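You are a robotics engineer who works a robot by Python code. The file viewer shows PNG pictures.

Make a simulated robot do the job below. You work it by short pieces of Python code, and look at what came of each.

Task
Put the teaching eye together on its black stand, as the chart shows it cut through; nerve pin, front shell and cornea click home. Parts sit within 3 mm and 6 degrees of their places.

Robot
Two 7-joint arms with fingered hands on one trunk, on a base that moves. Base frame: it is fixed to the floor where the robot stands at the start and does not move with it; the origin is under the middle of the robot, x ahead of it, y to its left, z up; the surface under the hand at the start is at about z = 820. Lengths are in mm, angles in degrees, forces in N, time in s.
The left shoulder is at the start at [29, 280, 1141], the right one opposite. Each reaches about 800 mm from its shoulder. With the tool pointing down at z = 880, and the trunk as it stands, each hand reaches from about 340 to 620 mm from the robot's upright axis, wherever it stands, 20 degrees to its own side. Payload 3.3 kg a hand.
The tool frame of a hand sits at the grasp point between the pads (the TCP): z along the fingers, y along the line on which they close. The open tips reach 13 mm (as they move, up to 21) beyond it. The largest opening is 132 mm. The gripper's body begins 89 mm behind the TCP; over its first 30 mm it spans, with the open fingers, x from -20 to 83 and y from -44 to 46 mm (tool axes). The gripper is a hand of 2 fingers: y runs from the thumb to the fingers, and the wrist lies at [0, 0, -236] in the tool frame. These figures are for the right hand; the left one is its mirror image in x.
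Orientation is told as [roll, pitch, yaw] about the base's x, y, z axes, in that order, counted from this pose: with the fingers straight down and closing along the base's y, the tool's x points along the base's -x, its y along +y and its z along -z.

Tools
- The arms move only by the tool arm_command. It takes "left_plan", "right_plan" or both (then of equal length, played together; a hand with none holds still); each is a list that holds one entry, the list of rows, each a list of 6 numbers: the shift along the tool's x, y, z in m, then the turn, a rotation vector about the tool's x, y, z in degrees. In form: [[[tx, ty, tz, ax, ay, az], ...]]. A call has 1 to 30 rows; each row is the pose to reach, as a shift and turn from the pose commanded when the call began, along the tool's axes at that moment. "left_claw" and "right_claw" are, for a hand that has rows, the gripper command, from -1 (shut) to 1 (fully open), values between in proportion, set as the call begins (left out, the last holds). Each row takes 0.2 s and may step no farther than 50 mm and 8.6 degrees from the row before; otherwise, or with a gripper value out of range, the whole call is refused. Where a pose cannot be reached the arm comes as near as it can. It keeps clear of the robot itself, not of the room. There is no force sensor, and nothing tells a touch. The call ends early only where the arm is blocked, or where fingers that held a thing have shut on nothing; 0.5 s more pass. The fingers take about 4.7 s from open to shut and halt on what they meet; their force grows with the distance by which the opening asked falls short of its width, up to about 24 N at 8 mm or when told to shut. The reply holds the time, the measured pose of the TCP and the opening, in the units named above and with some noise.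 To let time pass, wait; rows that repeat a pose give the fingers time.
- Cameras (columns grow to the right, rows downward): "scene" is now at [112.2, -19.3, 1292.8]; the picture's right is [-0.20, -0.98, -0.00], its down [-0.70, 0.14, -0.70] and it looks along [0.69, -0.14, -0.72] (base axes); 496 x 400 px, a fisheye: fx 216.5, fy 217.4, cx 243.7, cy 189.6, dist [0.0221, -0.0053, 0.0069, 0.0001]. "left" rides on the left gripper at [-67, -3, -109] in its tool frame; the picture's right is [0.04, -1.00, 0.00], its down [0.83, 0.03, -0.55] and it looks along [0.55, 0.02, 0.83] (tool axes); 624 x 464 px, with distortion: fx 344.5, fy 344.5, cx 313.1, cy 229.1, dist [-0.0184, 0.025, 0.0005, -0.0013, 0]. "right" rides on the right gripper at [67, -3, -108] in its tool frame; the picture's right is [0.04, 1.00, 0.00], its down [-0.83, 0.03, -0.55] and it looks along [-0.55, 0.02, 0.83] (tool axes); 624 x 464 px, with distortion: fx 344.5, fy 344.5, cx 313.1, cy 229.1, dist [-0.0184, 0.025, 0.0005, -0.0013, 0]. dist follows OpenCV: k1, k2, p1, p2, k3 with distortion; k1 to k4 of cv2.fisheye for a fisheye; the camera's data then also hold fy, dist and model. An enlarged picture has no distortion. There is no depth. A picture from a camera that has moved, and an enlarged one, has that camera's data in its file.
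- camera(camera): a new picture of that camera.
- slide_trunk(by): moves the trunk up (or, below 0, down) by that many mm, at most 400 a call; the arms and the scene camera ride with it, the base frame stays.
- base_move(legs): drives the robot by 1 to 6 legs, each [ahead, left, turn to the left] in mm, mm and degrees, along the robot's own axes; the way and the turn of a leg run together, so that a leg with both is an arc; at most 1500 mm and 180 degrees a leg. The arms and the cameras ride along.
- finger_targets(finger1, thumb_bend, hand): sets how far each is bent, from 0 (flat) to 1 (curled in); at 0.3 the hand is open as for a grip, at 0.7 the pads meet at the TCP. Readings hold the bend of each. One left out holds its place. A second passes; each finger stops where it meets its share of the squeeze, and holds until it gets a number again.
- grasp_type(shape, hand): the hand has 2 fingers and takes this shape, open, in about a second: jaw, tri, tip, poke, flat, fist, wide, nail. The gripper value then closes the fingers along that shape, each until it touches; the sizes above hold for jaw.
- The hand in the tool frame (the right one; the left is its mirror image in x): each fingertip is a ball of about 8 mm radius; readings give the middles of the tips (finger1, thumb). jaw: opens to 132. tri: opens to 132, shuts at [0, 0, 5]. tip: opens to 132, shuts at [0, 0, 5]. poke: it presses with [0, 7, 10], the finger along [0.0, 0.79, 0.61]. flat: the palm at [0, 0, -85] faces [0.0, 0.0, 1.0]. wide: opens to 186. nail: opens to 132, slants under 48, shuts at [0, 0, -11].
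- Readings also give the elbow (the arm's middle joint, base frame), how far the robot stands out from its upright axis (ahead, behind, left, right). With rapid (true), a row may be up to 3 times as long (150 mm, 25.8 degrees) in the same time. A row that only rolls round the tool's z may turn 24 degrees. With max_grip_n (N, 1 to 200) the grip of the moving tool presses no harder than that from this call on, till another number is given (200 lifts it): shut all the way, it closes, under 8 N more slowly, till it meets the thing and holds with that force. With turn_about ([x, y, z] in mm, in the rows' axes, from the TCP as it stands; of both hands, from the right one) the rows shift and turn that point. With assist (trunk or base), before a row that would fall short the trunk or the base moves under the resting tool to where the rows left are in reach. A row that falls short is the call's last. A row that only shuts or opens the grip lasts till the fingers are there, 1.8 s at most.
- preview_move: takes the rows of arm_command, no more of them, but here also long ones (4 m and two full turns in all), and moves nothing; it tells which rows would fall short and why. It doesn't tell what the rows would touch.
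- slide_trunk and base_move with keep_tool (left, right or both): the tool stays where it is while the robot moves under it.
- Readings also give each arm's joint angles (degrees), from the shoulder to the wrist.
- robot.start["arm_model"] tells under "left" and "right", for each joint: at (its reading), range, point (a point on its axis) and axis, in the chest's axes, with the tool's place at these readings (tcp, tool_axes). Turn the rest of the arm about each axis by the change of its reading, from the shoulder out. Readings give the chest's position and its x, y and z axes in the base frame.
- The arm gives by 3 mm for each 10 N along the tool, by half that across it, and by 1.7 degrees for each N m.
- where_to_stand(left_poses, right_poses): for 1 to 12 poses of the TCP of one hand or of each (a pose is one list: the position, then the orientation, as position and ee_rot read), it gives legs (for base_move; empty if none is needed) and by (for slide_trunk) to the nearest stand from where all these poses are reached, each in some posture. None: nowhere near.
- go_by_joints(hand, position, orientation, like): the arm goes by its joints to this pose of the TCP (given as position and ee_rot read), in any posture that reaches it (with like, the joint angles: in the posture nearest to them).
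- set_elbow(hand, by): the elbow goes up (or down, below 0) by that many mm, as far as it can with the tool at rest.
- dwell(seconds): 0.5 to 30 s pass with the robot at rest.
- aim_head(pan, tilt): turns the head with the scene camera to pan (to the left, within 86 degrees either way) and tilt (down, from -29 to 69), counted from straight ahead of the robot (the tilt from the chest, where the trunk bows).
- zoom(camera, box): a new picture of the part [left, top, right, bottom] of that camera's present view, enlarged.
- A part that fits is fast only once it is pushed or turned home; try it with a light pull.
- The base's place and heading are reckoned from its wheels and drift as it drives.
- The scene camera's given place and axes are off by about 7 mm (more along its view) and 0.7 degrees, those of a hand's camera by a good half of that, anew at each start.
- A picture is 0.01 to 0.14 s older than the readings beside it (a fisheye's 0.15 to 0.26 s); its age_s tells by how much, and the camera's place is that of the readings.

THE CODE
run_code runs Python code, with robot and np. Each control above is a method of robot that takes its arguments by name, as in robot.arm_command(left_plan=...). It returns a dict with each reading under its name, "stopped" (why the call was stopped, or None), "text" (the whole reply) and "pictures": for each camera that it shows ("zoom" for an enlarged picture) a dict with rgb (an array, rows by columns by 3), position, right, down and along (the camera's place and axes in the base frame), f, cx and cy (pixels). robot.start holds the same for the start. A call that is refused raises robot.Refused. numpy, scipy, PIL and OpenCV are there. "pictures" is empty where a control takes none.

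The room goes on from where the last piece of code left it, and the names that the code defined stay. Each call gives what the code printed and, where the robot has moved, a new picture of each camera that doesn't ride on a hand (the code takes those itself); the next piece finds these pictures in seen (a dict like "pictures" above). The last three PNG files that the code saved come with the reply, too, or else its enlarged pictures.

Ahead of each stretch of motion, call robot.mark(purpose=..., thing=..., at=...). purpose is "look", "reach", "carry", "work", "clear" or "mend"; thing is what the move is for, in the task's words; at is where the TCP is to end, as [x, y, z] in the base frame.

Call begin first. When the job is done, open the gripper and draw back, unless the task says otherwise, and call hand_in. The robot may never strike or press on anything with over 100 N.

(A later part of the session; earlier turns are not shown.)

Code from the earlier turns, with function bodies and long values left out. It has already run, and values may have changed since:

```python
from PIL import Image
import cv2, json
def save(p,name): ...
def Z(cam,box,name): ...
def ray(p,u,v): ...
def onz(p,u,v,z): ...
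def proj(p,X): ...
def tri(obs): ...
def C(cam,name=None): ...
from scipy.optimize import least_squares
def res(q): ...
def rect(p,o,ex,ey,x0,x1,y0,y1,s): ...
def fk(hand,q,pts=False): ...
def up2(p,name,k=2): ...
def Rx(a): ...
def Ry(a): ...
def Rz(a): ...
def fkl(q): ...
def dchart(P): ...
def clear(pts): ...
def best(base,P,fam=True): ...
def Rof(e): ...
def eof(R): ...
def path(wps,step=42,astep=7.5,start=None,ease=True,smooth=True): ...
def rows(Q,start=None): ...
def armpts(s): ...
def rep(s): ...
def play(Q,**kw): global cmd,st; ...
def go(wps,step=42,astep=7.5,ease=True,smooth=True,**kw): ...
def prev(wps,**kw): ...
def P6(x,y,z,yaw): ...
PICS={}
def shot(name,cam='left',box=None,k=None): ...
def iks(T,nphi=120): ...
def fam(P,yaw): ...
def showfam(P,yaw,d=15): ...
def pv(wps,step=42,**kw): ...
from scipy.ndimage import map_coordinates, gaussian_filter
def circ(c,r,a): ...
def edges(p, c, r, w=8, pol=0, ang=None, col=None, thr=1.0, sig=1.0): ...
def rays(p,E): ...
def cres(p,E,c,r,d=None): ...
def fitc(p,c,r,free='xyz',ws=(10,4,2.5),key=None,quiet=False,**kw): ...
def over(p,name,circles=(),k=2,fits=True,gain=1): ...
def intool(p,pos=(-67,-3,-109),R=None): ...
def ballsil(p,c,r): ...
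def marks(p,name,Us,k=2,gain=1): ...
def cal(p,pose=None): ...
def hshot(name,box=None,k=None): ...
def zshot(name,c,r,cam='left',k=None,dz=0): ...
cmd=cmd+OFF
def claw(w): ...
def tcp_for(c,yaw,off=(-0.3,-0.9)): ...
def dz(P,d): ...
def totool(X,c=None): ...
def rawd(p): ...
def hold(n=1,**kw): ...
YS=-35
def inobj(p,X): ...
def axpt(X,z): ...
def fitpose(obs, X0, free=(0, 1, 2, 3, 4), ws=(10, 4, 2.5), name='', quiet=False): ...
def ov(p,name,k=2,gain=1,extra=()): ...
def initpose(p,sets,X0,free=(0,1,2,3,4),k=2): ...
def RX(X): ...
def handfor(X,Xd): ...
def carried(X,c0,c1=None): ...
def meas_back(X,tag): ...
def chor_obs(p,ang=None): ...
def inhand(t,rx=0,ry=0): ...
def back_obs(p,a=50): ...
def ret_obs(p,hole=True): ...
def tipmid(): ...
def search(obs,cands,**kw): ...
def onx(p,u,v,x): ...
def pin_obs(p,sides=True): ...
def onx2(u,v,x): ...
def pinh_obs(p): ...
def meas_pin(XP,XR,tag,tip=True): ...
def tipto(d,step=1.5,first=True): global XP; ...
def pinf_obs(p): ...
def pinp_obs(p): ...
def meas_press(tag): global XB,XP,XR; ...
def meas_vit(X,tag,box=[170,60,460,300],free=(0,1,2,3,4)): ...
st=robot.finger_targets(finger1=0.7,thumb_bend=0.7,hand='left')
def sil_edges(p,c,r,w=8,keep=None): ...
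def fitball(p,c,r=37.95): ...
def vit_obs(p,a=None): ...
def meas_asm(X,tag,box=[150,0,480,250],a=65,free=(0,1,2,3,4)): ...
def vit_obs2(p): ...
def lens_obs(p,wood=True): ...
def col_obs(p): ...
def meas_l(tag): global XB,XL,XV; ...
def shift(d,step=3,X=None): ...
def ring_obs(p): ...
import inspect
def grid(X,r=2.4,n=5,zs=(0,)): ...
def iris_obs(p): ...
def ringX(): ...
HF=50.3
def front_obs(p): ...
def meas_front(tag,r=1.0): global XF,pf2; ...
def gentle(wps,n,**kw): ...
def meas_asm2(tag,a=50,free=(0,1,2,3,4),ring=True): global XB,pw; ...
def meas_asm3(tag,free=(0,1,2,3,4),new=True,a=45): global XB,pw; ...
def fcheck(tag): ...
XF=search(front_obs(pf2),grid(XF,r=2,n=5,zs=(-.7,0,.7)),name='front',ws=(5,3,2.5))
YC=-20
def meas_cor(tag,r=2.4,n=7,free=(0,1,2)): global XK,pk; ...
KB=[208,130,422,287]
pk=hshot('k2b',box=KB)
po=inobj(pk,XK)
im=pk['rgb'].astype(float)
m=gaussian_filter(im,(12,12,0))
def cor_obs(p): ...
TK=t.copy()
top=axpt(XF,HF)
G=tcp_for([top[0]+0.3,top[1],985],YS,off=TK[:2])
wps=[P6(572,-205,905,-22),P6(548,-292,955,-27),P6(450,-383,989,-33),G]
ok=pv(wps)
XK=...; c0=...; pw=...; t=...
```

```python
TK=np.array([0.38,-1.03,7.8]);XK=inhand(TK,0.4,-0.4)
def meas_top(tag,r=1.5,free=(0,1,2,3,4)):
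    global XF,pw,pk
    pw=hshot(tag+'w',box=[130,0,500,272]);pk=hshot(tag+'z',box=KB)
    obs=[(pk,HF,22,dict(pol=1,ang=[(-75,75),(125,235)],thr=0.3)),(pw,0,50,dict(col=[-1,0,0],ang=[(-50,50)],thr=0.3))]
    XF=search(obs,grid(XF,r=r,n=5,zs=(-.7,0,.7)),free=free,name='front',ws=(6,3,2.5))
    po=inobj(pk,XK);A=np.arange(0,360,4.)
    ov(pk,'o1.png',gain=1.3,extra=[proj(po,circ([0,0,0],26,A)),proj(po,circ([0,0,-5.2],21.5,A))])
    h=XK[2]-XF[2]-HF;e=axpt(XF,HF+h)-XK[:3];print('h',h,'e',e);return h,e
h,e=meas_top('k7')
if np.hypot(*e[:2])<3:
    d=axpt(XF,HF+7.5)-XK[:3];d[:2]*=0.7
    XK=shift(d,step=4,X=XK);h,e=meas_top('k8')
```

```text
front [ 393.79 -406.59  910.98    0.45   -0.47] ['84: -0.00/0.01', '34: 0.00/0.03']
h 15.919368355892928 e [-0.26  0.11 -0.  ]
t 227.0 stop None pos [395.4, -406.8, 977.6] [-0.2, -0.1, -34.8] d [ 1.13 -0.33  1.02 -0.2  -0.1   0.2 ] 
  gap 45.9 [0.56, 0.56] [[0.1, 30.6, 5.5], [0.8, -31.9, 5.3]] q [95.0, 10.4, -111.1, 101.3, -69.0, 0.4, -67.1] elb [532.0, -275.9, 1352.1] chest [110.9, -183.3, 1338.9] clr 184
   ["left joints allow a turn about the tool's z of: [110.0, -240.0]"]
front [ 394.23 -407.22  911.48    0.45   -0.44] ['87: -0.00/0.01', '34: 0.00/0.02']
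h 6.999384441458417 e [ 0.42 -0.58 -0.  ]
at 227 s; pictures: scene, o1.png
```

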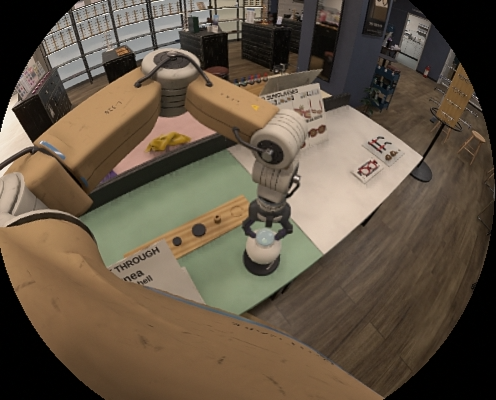

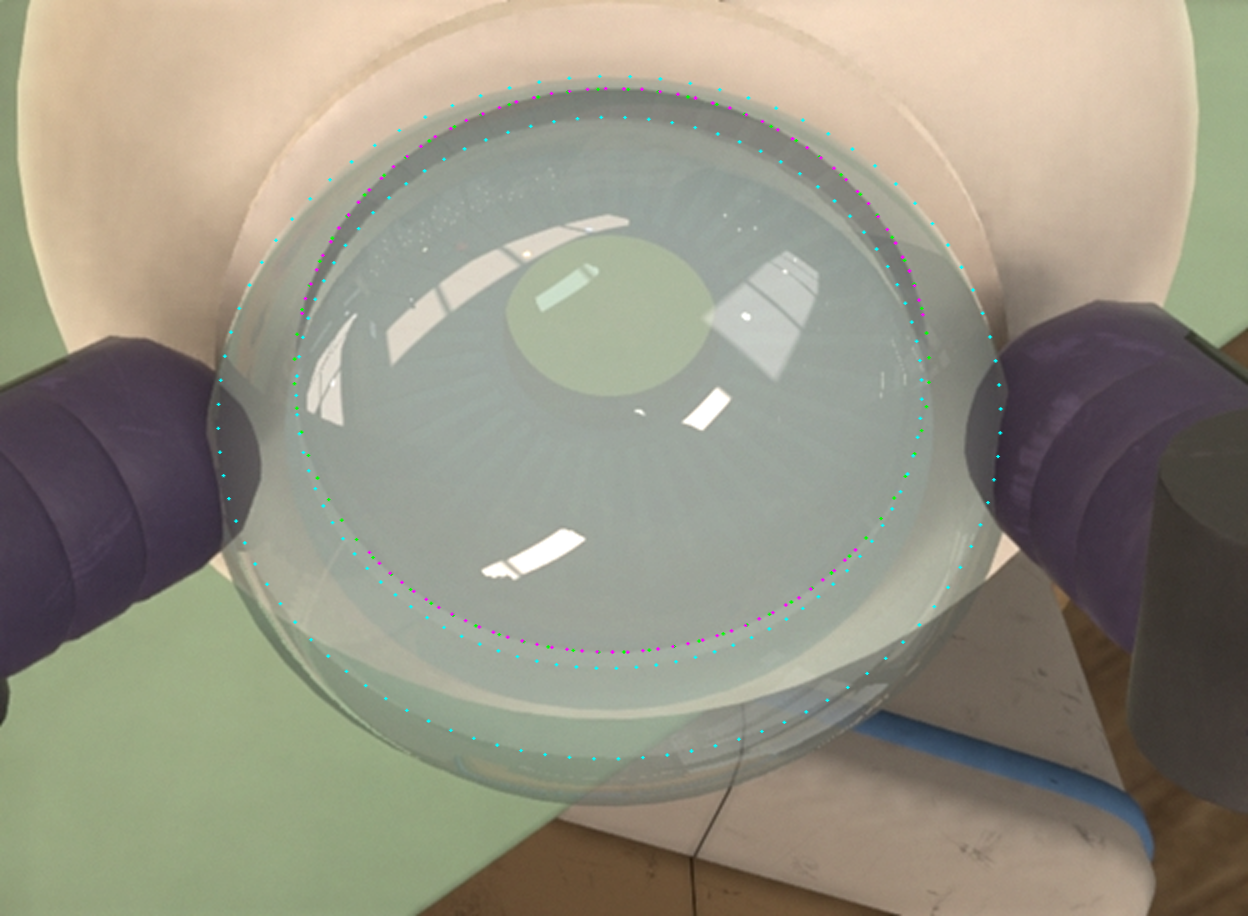

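```python
d=axpt(XF,HF+5.0)-XK[:3];d[:2]*=0.9
XK=shift(d,step=1.2,X=XK);h,e=meas_top('k9',r=0.8)
```

```text
t 228.0 stop None pos [396.2, -407.8, 974.2] [-0.2, -0.1, -34.8] d [ 1.54 -0.82 -0.37 -0.2  -0.1   0.2 ] 
  gap 45.9 [0.56, 0.56] [[0.1, 30.6, 5.5], [0.8, -31.9, 5.3]] q [94.8, 10.3, -111.2, 100.9, -68.9, 0.3, -67.4] elb [536.3, -277.4, 1352.4] chest [110.9, -183.3, 1339.0] clr 185
   ["left joints allow a turn about the tool's z of: [110.0, -240.0]"]
front [ 394.37 -407.    911.24    0.47   -0.41] ['87: -0.00/0.01', '34: 0.00/0.03']
h 5.234738569721756 e [ 0.21  0.14 -0.  ]
at 228 s; pictures: scene, o1.png
```

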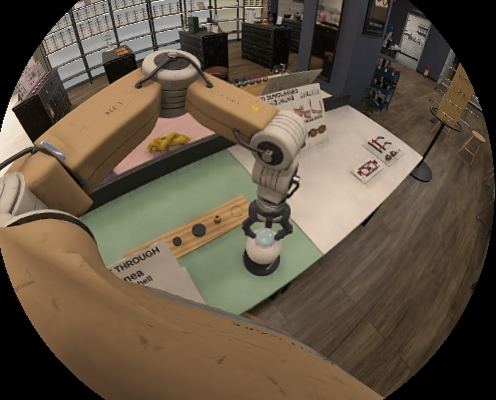

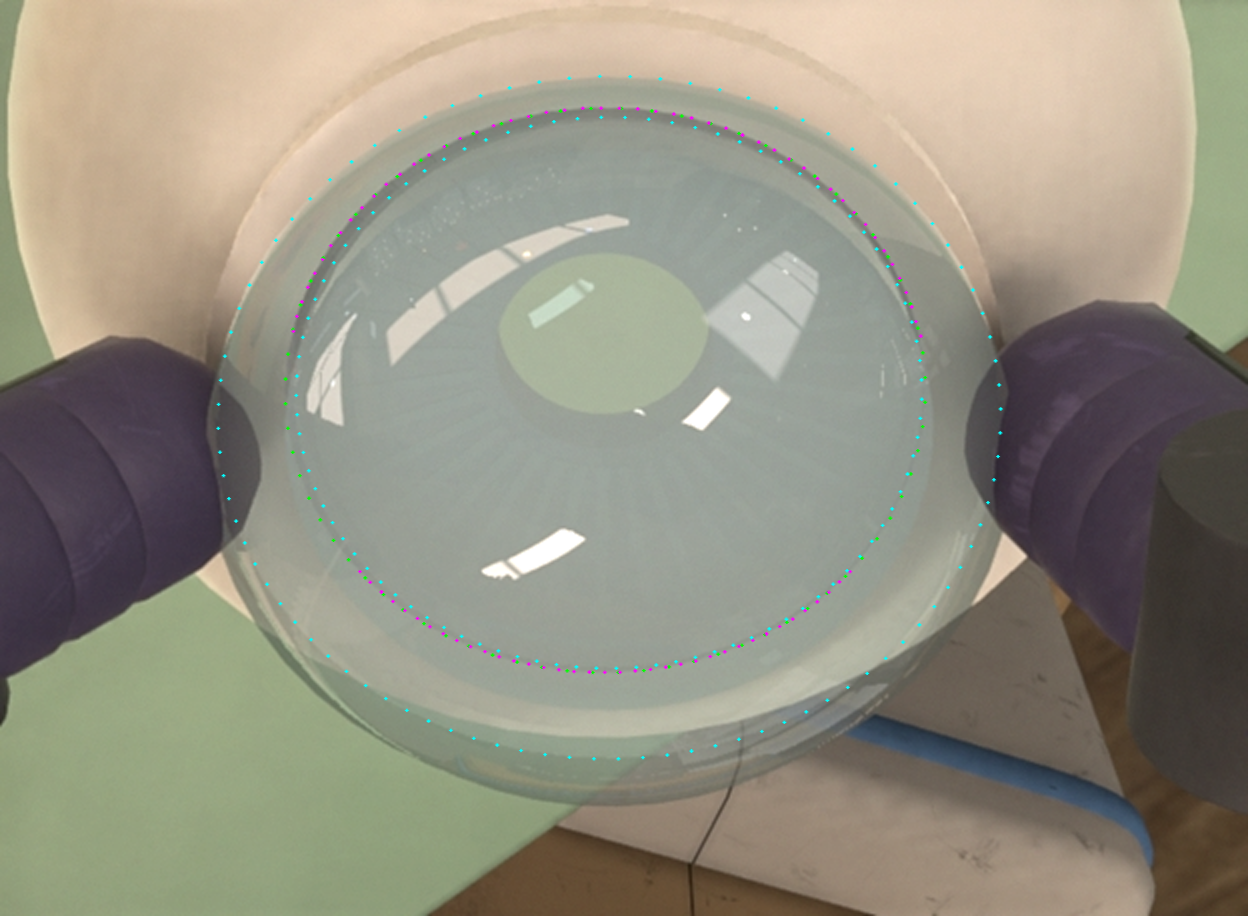

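```python
XK=shift(np.array([0.1,0.05,-1.1]),step=1.2,X=XK);h,e=meas_top('k10',r=0.5)
if np.hypot(*e[:2])<0.55:
    robot.mark(purpose='clear',thing='cornea',at=[float(cmd[0]),float(cmd[1]),1000.])
    hold(1,left_claw=claw(58))
    h,e=meas_top('k11',r=0.5)
    Image.fromarray(cv2.resize(np.clip(pk['rgb']*1.3,0,255).astype(np.uint8),None,fx=2,fy=2,interpolation=cv2.INTER_CUBIC)).save('o1.png')
    ps=zshot('k11s',[394,-407,975],42,cam='scene',dz=25);Image.fromarray(cv2.resize(ps['rgb'],None,fx=2,fy=2,interpolation=cv2.INTER_CUBIC)).save('o2.png')
```

```text
t 228.5 stop None pos [396.2, -407.8, 973.1] [-0.2, -0.1, -34.8] d [ 1.44 -0.87 -0.37 -0.2  -0.1   0.2 ] 
  gap 45.9 [0.56, 0.56] [[0.1, 30.6, 5.5], [0.8, -31.9, 5.3]] q [94.7, 10.4, -111.4, 100.8, -68.7, 0.2, -67.6] elb [536.3, -277.4, 1352.4] chest [110.9, -183.3, 1339.0] clr 184
   ["left joints allow a turn about the tool's z of: [110.0, -240.0]"]
front [ 393.71 -407.08  911.44    0.49   -0.39] ['82: -0.00/0.02', '34: 0.00/0.03']
h 3.9341453867373986 e [-0.52  0.01 -0.  ]
t 229.5 stop None pos [396.1, -407.8, 973.3] [-0.2, -0.1, -34.8] d [ 1.34 -0.87 -0.17 -0.2  -0.1   0.2 ] 
  gap 56.9 [0.53, 0.52] [[0.4, 36.0, 6.7], [0.0, -37.1, 4.7]] q [94.7, 10.4, -111.3, 100.8, -68.7, 0.2, -67.6] elb [536.3, -277.4, 1352.4] chest [110.8, -183.3, 1339.0] clr 185
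   ["left joints allow a turn about the tool's z of: [110.0, -240.0]"]
front [ 393.85 -407.04  911.29    0.47   -0.4 ] ['87: 0.00/0.01', '34: -0.00/0.03']
h 4.083312620676409 e [-0.39  0.07 -0.  ]
at 230 s; pictures: scene, o1.png, o2.png
```

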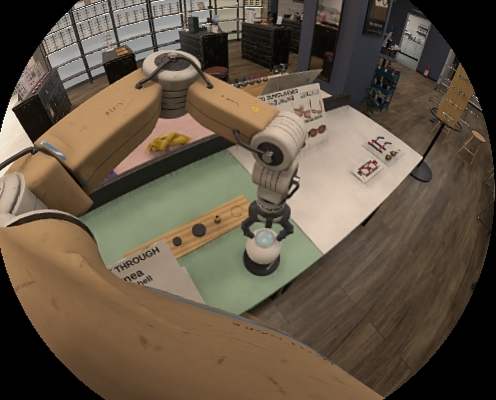

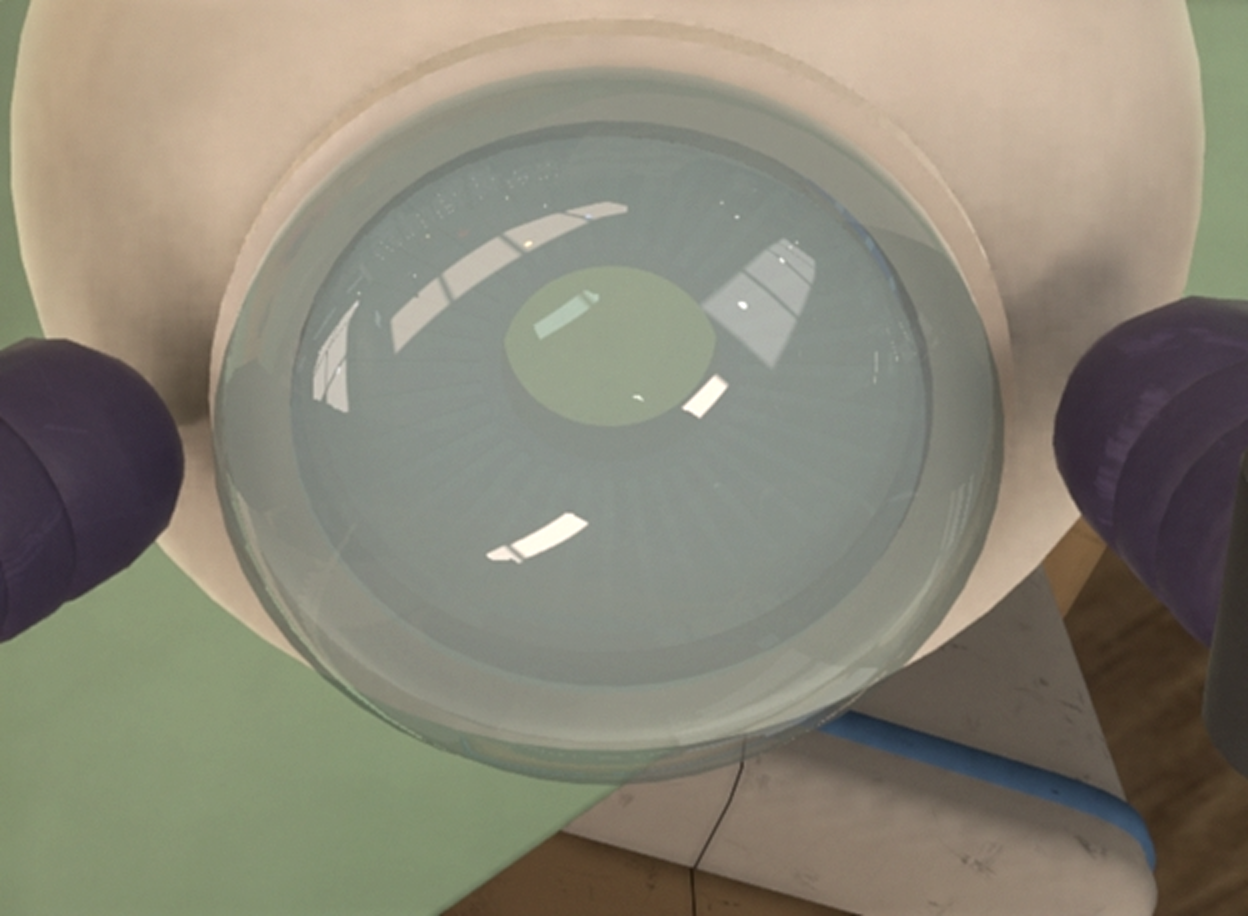

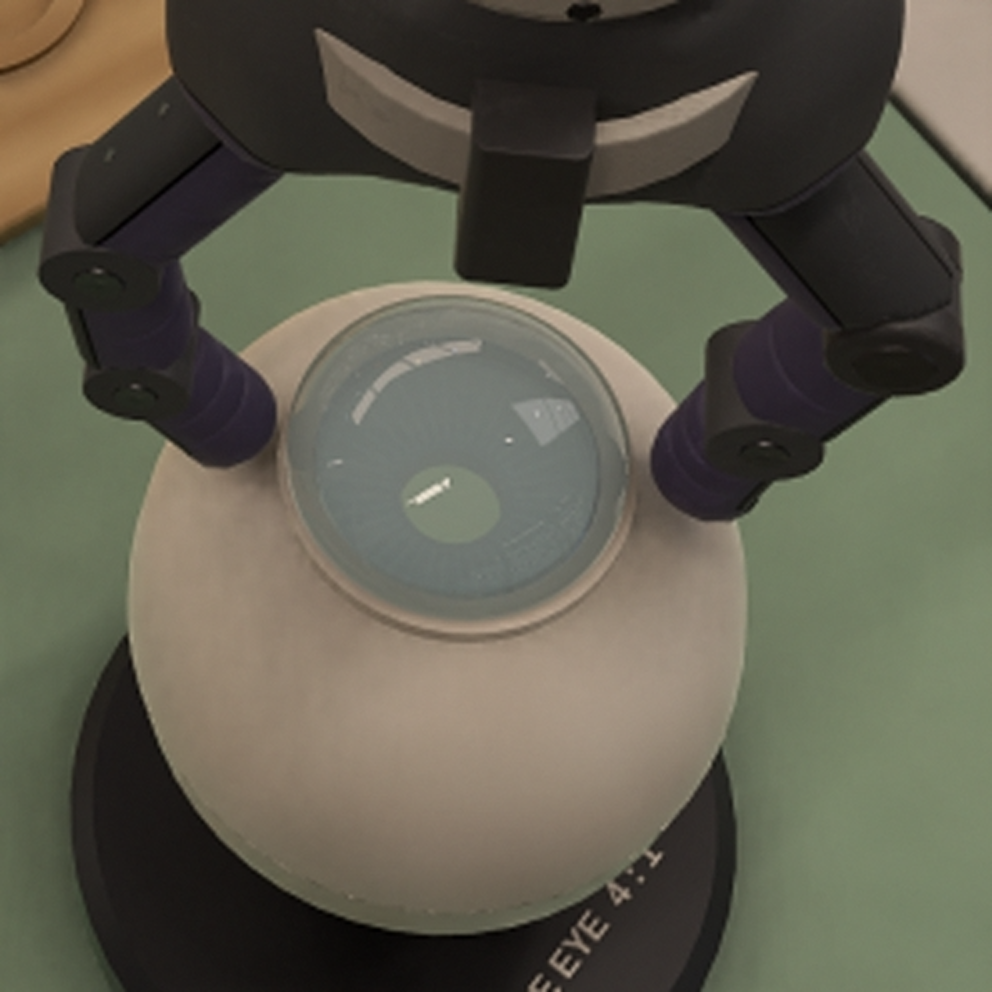

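```python
def cor_on(h0=1.5,far=[(100,135),(165,195),(225,260)],free=(0,1,2)):
    global XK
    XK=np.r_[axpt(XF,HF+h0),XF[3:]]
    XK=fitpose([(pk,0,26,dict(col=[1,0,0],ang=[(-60,60)],thr=0.5)),(pk,5,26,dict(col=[0.5,1,0],ang=far,thr=0.5))],XK,free=free,name='cor',ws=(8,4,2.5))
    h=XK[2]-XF[2]-HF;e=axpt(XF,HF+h)-XK[:3];print('cornea h',h,'e',e);ov(pk,'o1.png',gain=1.3);return h,e
cor_on()
print(pv([dz(cmd,30)]))
```

```text
cor [ 393.55 -407.17  962.74    0.47   -0.4 ] ['33: -0.03/0.05', '32: 0.01/0.03']
cornea h 1.1525099608648617 e [-0.07 -0.28 -0.  ]
ok
at 230 s; pictures: scene, o1.png
```

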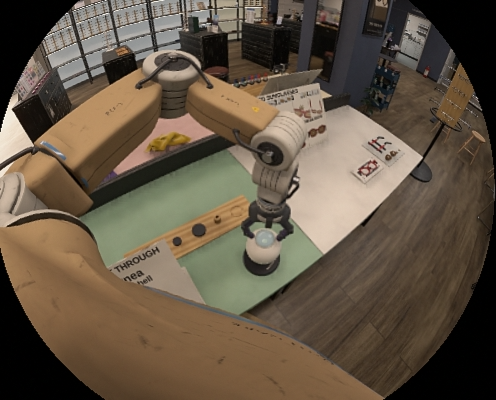

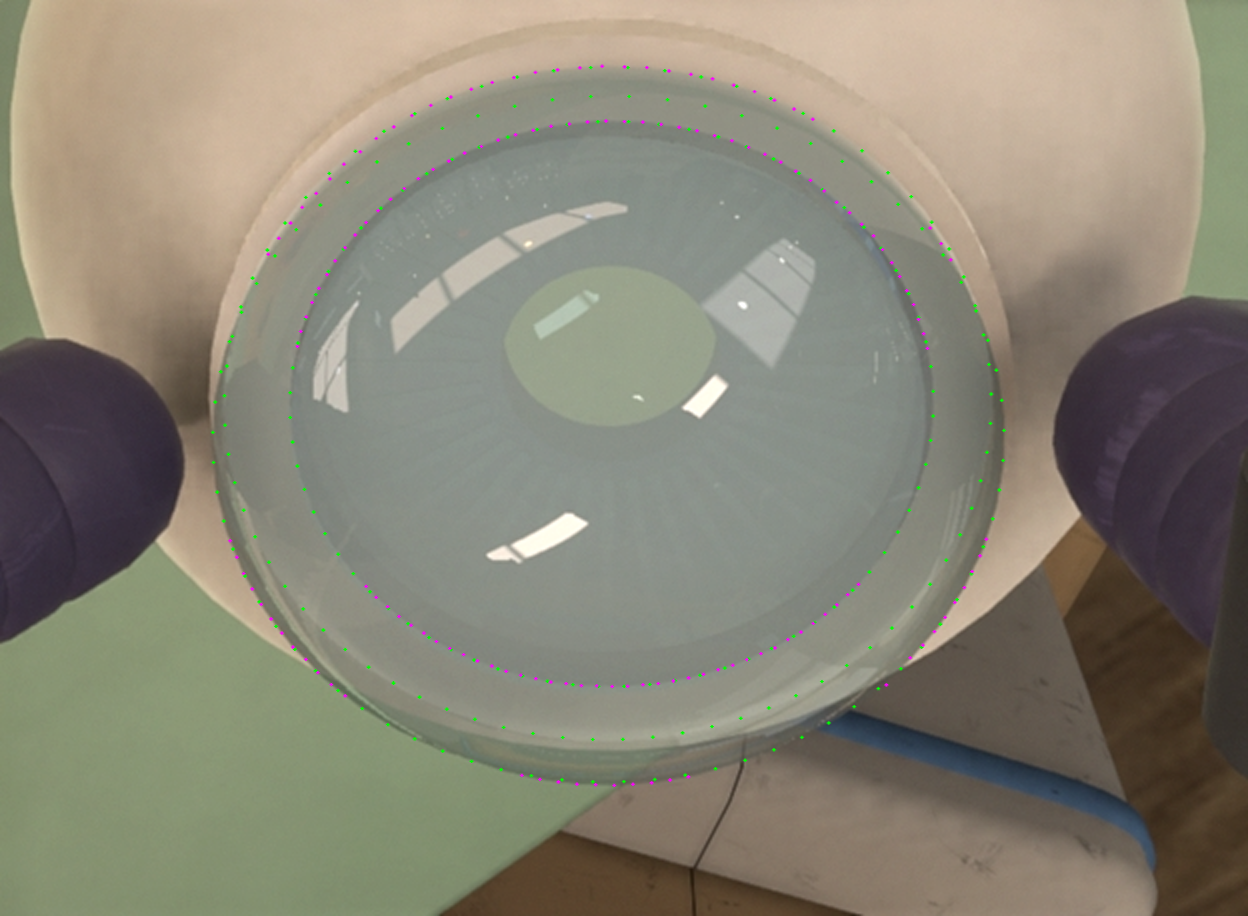

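```python
top=axpt(XK,18)
G=tcp_for([top[0],top[1],998],YS,off=(0.3,-0.9))
robot.mark(purpose='reach',thing='cornea',at=[float(G[0]),float(G[1]),998.])
go([G],step=14,left_claw=claw(12),max_grip_n=200)
hold(1,left_claw=claw(12))
pk=hshot('k12z',box=KB);Image.fromarray(cv2.resize(np.clip(pk['rgb']*1.3,0,255).astype(np.uint8),None,fx=2,fy=2,interpolation=cv2.INTER_CUBIC)).save('o2.png')
KB2=[208,90,422,247]
def meas_top2(tag,r=1.5,zs=(-.7,0,.7),box=KB2,free=(0,1,2)):
    global XF,pw,pk
    pw=hshot(tag+'w',box=[130,0,500,272]);pk=hshot(tag+'z',box=box)
    obs=[(pk,HF,22,dict(pol=1,ang=[(-80,80)],thr=0.3)),(pw,0,50,dict(col=[-1,0,0],ang=[(-50,50)],thr=0.3))]
    XF=search(obs,grid(XF,r=r,n=5,zs=zs),free=free,name='front',ws=(6,3,2.5));ov(pk,'o1.png',gain=1.3)
    print('dome top in tool',totool(axpt(XF,HF+18)))
meas_top2('k12')
```

```text
t 230.6 stop None pos [394.3, -407.9, 999.5] [-0.2, -0.1, -34.8] d [ 0.11 -1.14  1.5  -0.2  -0.1   0.2 ] 
  gap 29.9 [0.64, 0.61] [[0.6, 18.1, 4.1], [0.3, -20.7, 2.8]] q [97.8, 11.0, -109.0, 103.2, -70.9, 2.9, -65.8] elb [536.4, -273.9, 1369.2] chest [110.8, -183.1, 1339.0] clr 188
   ["left joints allow a turn about the tool's z of: [110.0, -240.0]"]
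t 231.3 stop None pos [394.8, -407.7, 999.4] [-0.2, -0.1, -34.8] d [ 0.61 -0.94  1.4  -0.2  -0.1   0.2 ] 
  gap 25.6 [0.63, 0.62] [[-0.1, 19.2, 4.6], [0.1, -19.2, 4.1]] q [97.8, 11.1, -109.1, 103.2, -70.9, 2.9, -65.9] elb [536.4, -273.9, 1369.2] chest [110.8, -182.9, 1339.0] clr 187
   ["left joints allow a turn about the tool's z of: [110.0, -240.0]"]
front [ 393.39 -407.9   909.81    0.47   -0.4 ] ['54: 0.00/0.02', '32: 0.08/0.23']
dome top in tool [ 0.07 -2.12 19.89]
at 231 s; pictures: scene, o2.png, o1.png
```

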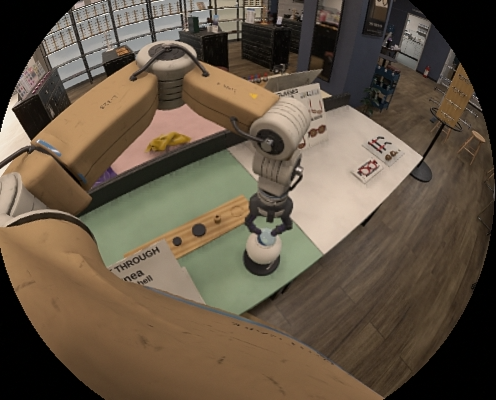

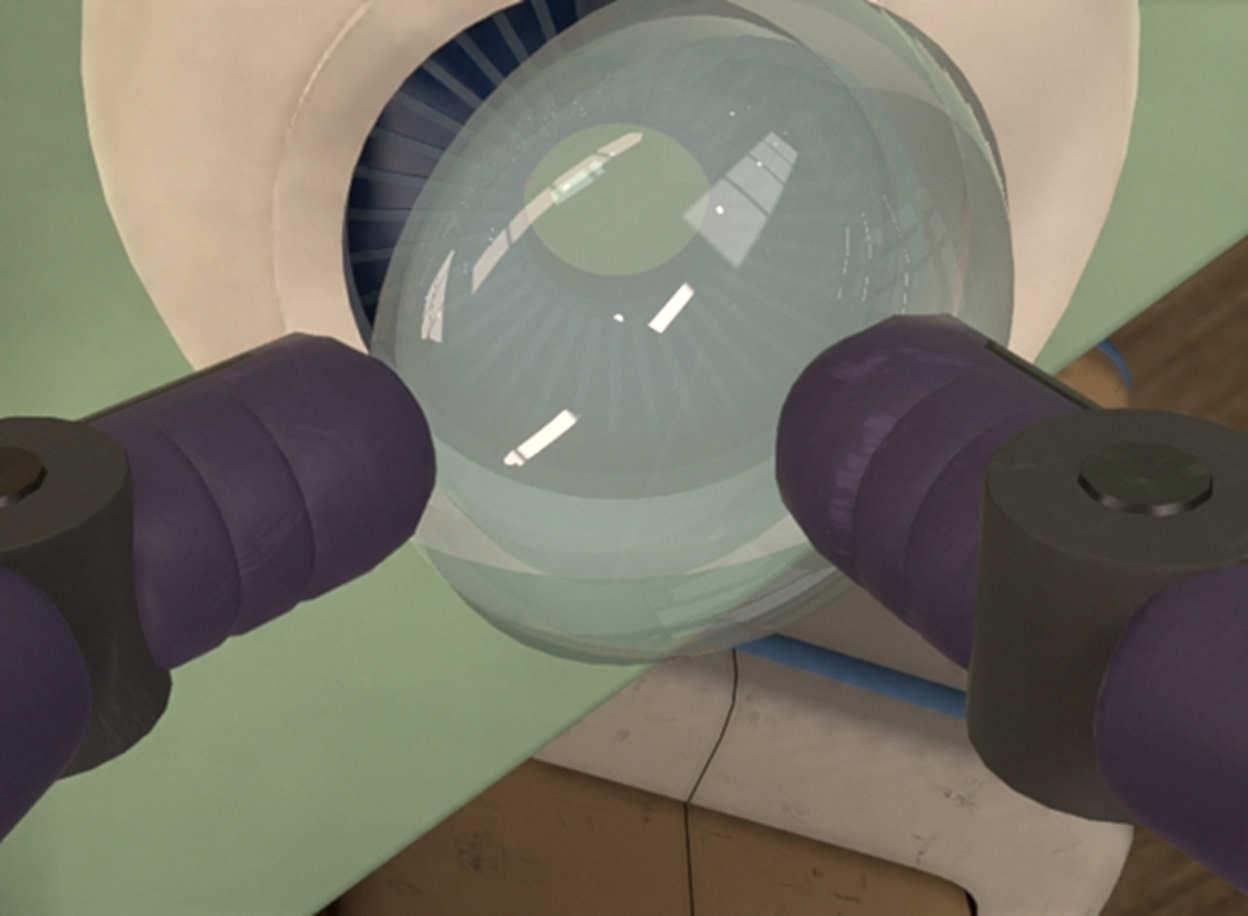

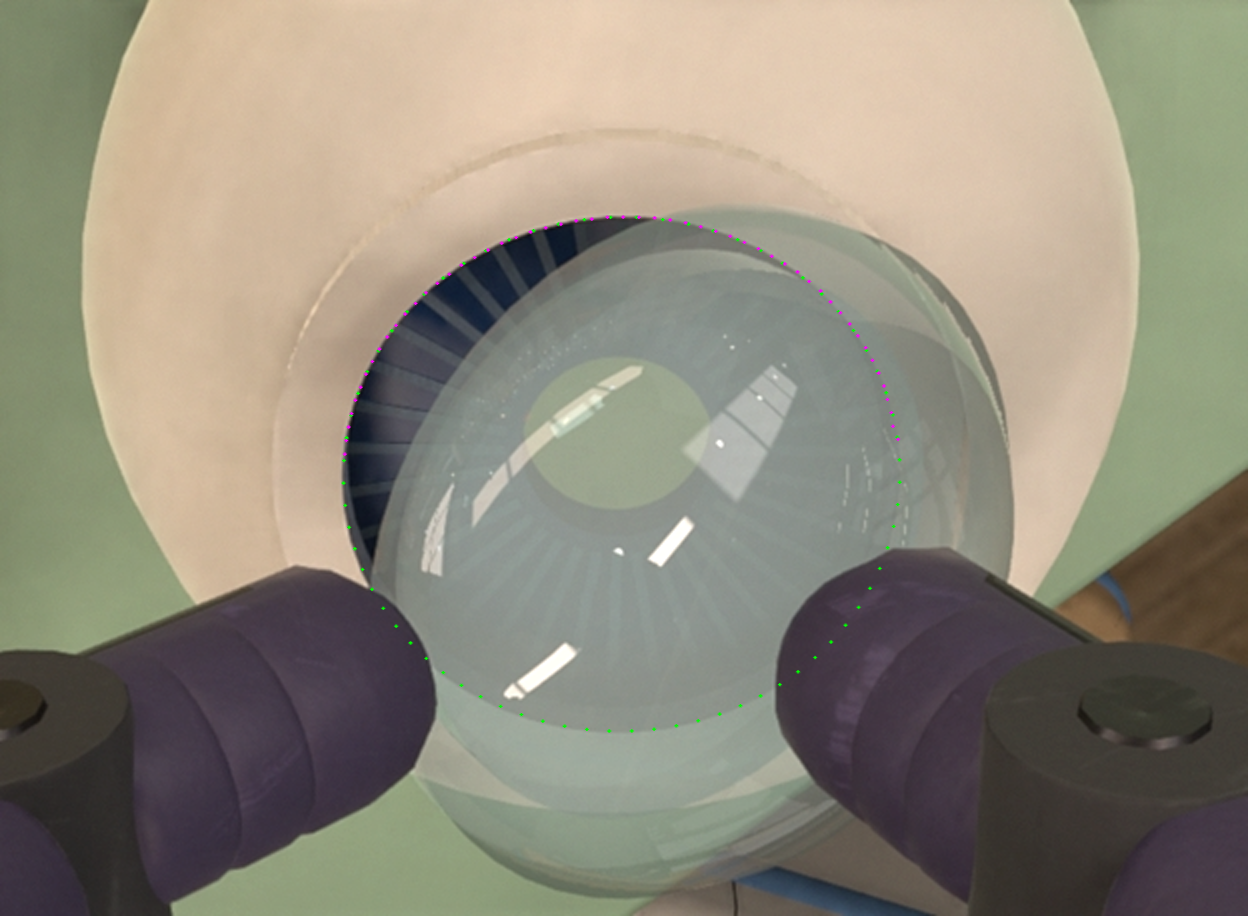

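```python
ps=zshot('k12s',[394,-407,990],45,cam='scene',dz=35);Image.fromarray(cv2.resize(np.clip(ps['rgb']*1.3,0,255).astype(np.uint8),None,fx=2,fy=2,interpolation=cv2.INTER_CUBIC)).save('o2.png')
pk=hshot('k12y',box=[232,114,422,254])
def enh(p,name,g=6,s=12):
    im=p['rgb'].astype(float);m=gaussian_filter(im,(s,s,0));Image.fromarray(cv2.resize(np.clip(128+(gaussian_filter(im,(.6,.6,0))-m)*g,0,255).astype(np.uint8),None,fx=2,fy=2,interpolation=cv2.INTER_CUBIC)).save(name)
enh(pk,'o3.png')
Image.fromarray(cv2.resize(np.clip(pk['rgb']*1.3,0,255).astype(np.uint8),None,fx=2,fy=2,interpolation=cv2.INTER_CUBIC)).save('o1.png')
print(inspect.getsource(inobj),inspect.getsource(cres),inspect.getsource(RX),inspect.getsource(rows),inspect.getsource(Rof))
```

```text
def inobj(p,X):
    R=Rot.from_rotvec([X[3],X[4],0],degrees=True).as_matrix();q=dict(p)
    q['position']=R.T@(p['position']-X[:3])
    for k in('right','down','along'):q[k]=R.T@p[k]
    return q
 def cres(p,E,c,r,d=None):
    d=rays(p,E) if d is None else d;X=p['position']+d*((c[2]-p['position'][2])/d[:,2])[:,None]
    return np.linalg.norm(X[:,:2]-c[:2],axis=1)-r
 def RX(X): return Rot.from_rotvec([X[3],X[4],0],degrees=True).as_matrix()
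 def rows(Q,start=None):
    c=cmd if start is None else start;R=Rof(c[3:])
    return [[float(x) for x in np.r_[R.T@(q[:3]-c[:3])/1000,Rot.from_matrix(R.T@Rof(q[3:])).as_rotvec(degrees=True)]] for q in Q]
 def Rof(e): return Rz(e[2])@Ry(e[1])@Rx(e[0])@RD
at 231 s; pictures: o2.png, o3.png, o1.png
```

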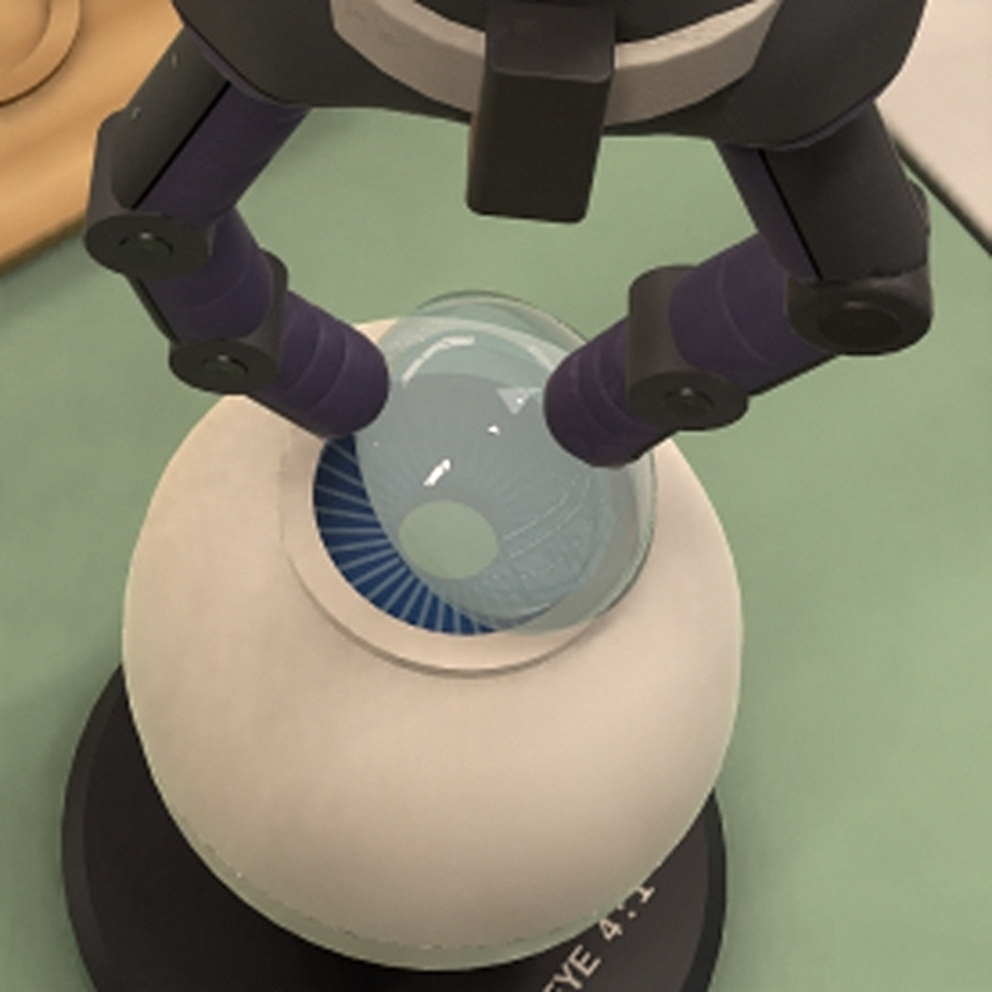

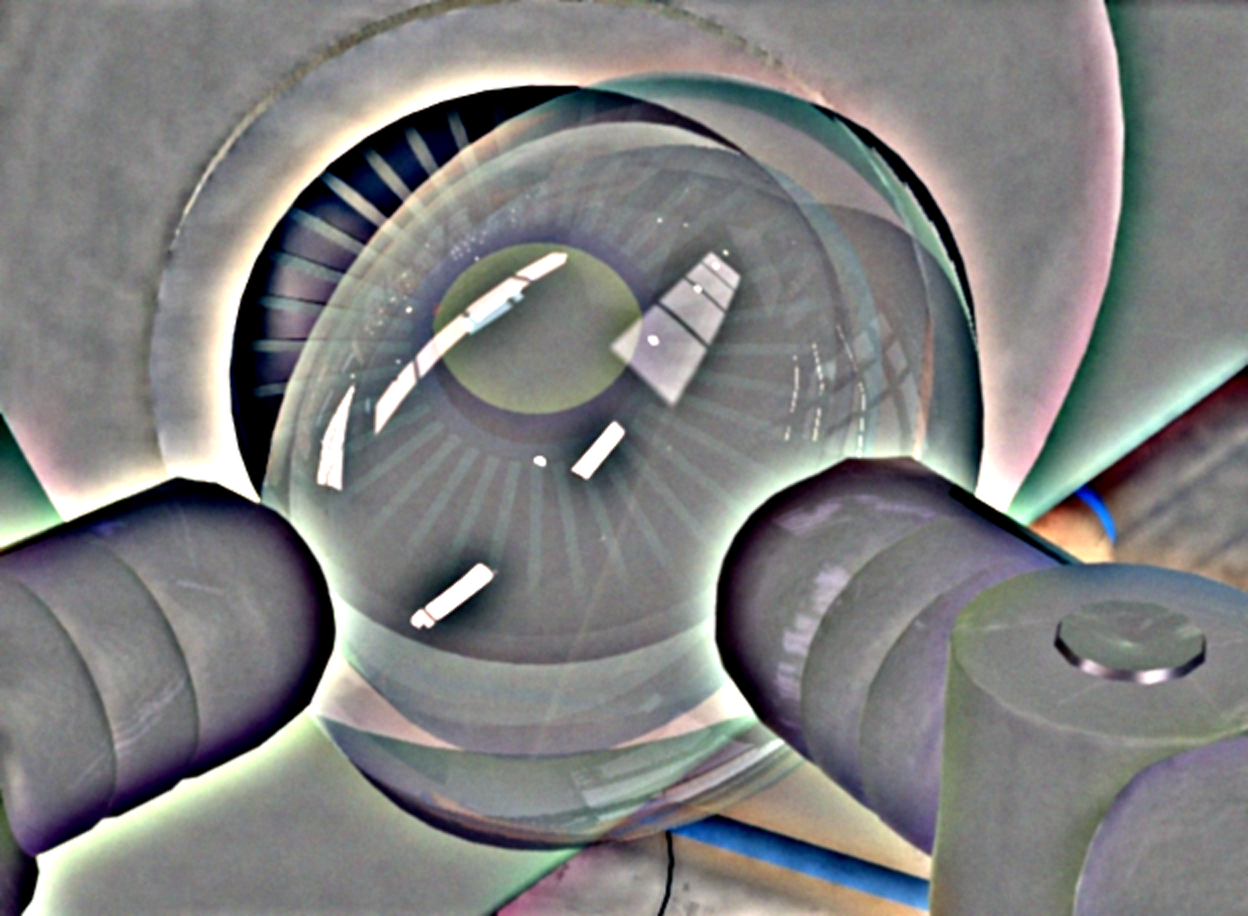

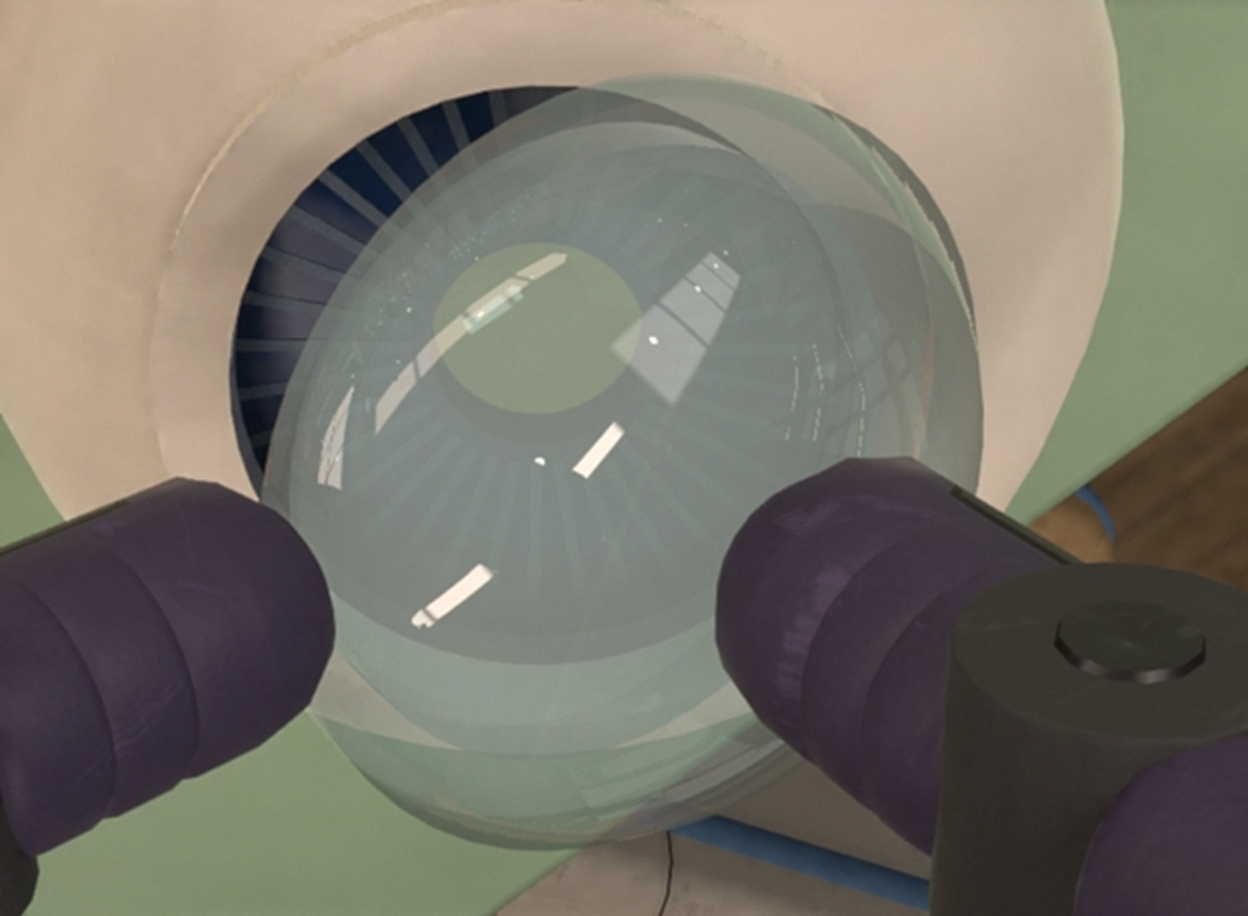

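```python
pw=PICS['k12w']
XF=fitpose([(pk,HF,22,dict(pol=1,ang=[(-90,90),(150,210)],thr=0.3)),(pw,0,50,dict(col=[-1,0,0],ang=[(-50,50)],thr=0.3))],XF,name='front',ws=(6,3,2.5))
S=[(0,26,[(580,87),(500,122),(420,185),(350,270),(300,360),(660,73),(740,78),(810,100)]),(5,26,[(950,240),(978,340),(983,430),(790,772),(700,815)]),(-5.2,21.5,[(560,135),(640,121),(720,140)])]
for ang in (20,35,50):
    X=initpose(pk,S,np.r_[axpt(XF,HF+15)+[-2,-3,0],ang*0.819,-ang*0.574]);print(X)
XK=X
def showK(p,name,X,gain=1.3):
    po=inobj(p,X);A=np.arange(0,360,4.);p['ov']={}
    ov(p,name,gain=gain,extra=[proj(po,circ([0,0,z],r,A)) for z,r in[(0,26),(5,26),(-5.2,21.5),(0,21.5)]])
showK(pk,'o1.png',XK)
Rt=Rof(cmd[3:]);print('centre in tool',totool(XK),'axis in tool',Rt.T@RX(XK)[:,2],'hole in tool',totool(axpt(XF,HF)))
xs=fitc(ps,axpt(XF,HF)+[0,0,0],22,free='xy',pol=1,ang=[(-100,10)],ws=(25,10,4,2.5));print(xs-np.r_[axpt(XF,HF),22])
q=dict(ps);q['position']=ps['position']-(xs[:3]-axpt(XF,HF));showK(q,'o2.png',XK)
```

```text
front [ 393.89 -407.44  910.36    1.08   -0.86] ['79: 0.00/0.02', '34: 0.00/0.03']
[ 388.99 -412.53  970.35   25.93  -14.53]
[ 388.99 -412.53  970.35   25.93  -14.53]
[ 388.99 -412.53  970.35   25.93  -14.53]
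centre in tool [ 0.94 -7.71 27.65] axis in tool [-0.05 -0.49 -0.87] hole in tool [-0.07 -1.94 37.35]
k12s None [ 398.2  -405.8   960.65   22.  ] n 37/37 rms 0.05
[5.07 2.58 0.   0.  ]
at 231 s; pictures: o1.png, o2.png
```

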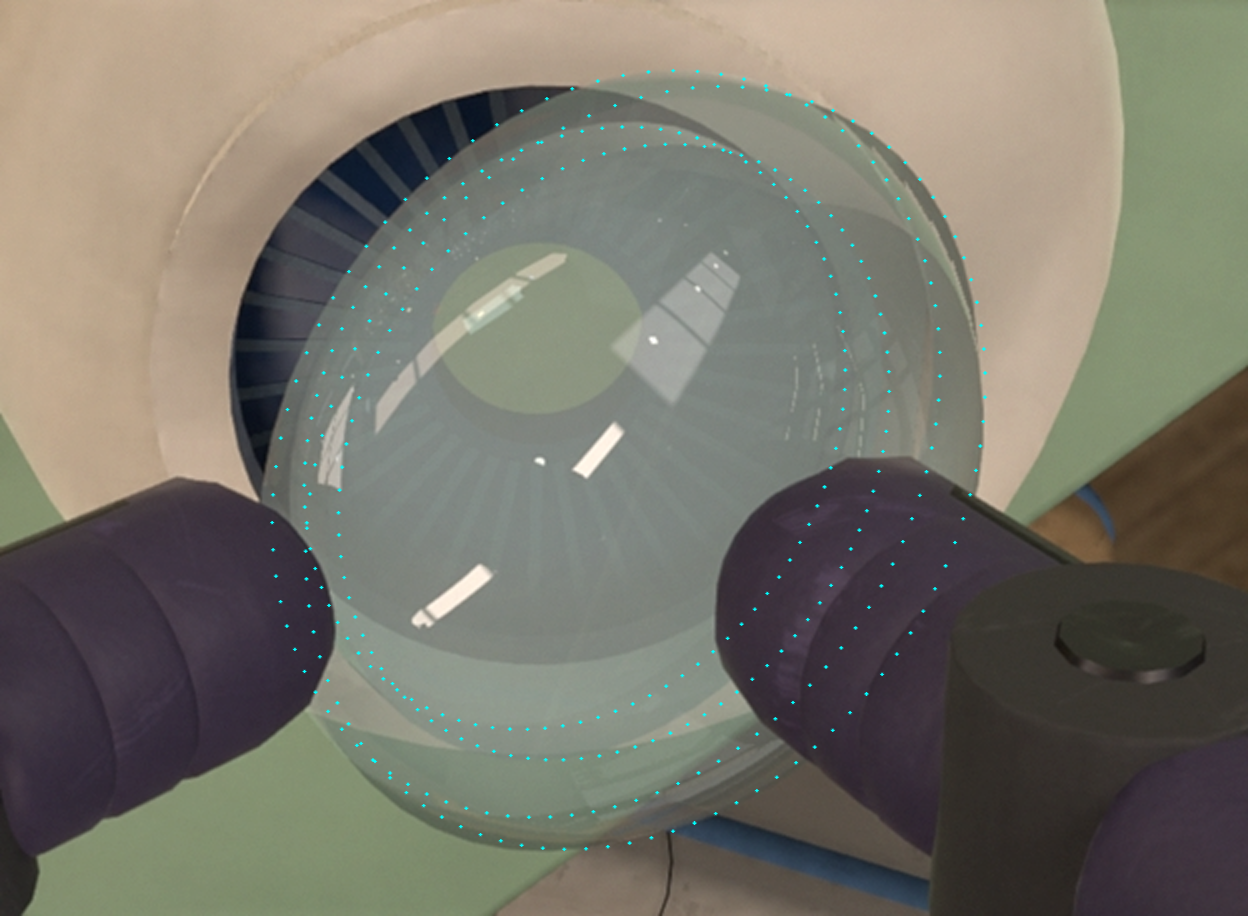

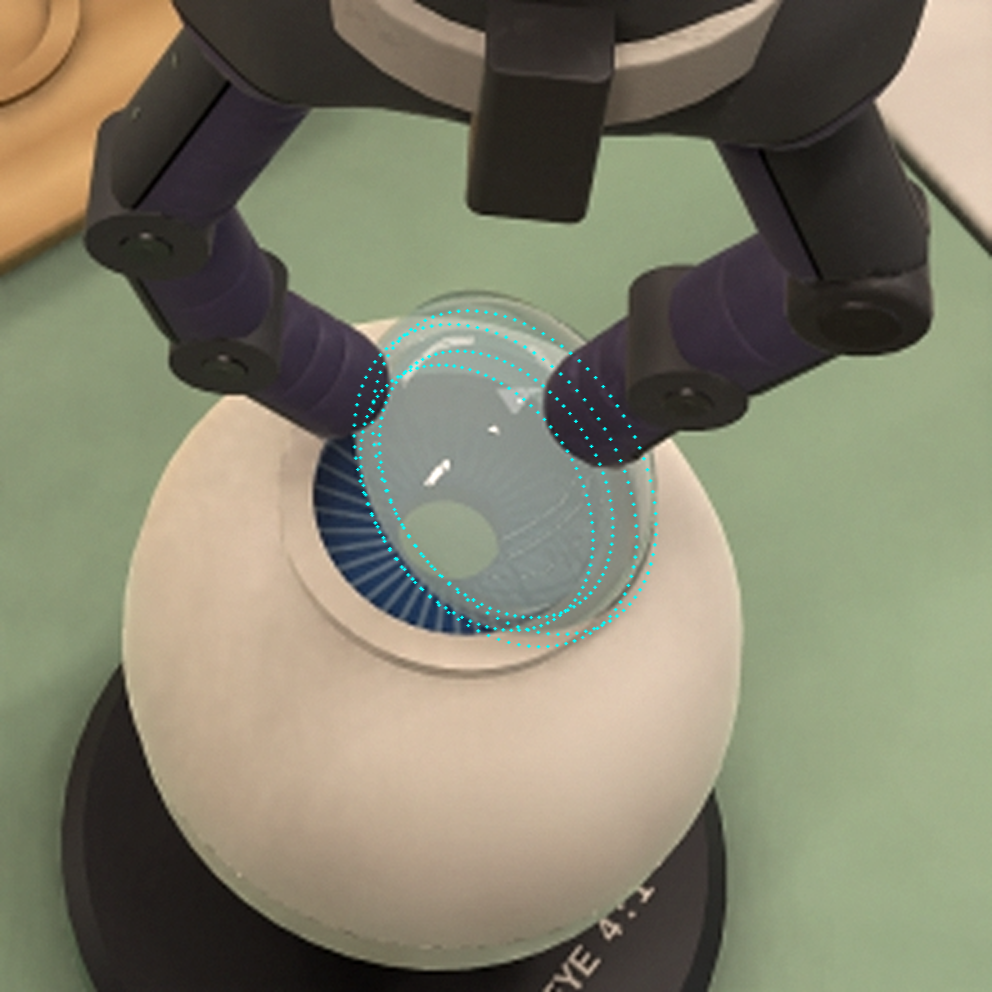

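```python
XK1=XK.copy();v=pk['position']-XK[:3];XK1[:3]+=3.0*v/np.linalg.norm(v)
def ptsfit(sets,X0):
    def f(Y): return np.concatenate([cres(inobj(p,Y),np.array(E,float)/2,np.array([0,0,z]),r) for p,z,r,E in sets])
    s=least_squares(f,X0);print(np.round(s.fun,2));return s.x
sets=[(pk,)+s for s in S]+[(pk,5,26,[(560,850),(430,820),(340,748)]),(q,0,26,[(362,495),(385,555),(440,608),(530,634)]),(q,5,26,[(430,299),(475,291),(656,505),(640,570)])]
XK=ptsfit(sets,XK1);print(XK)
showK(pk,'o1.png',XK);showK(q,'o2.png',XK)
hc=axpt(XF,HF);Rh=RX(XF)@Rz(YS)
for z,r in[(0,0),(0,26),(0,21.5),(-5.2,21.5),(-6,20.7)]:
    P=(circ([0,0,z],r,np.arange(0,360,2.))@RX(XK).T+XK[:3]-hc)@Rh;print(z,r,P[P[:,2].argmin()],P[P[:,2].argmax()])
for tp in st['left_fingertips']:
    P=cmd[:3]+Rt@(np.array(tp)+[0,-0.6,0.3]);print((P-hc)@Rh,(P-XK[:3])@RX(XK)@Rz(YS))
```

```text
[ 0.26  0.25 -0.05 -0.4  -0.54  0.17  0.17  0.34 -0.57 -0.65 -0.1   1.1   0.04  0.03  0.3   0.2  -0.11 -0.46 -0.23 -0.4   1.    0.64 -0.24  0.46  0.55  0.16
 -0.01]
[ 390.06 -412.51  972.94   22.47  -16.9 ]
0 0 [-0.13 -4.84 12.41] [-0.13 -4.84 12.41]
0 26 [ -0.5  -28.06   0.72] [ 0.24 18.38 24.11]
0 21.5 [ -0.43 -24.04   2.74] [ 0.17 14.36 22.08]
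-5.2 21.5 [ -0.36 -21.7   -1.9 ] [ 0.25 16.7  17.44]
-6 20.7 [ -0.33 -20.63  -2.26] [ 0.25 16.34 16.37]
[ 0.08 21.31 31.95] [ 0.4  32.14  5.68]
[ -0.12 -17.06  33.37] [ 0.36 -1.49 24.21]
at 231 s; pictures: o1.png, o2.png
```

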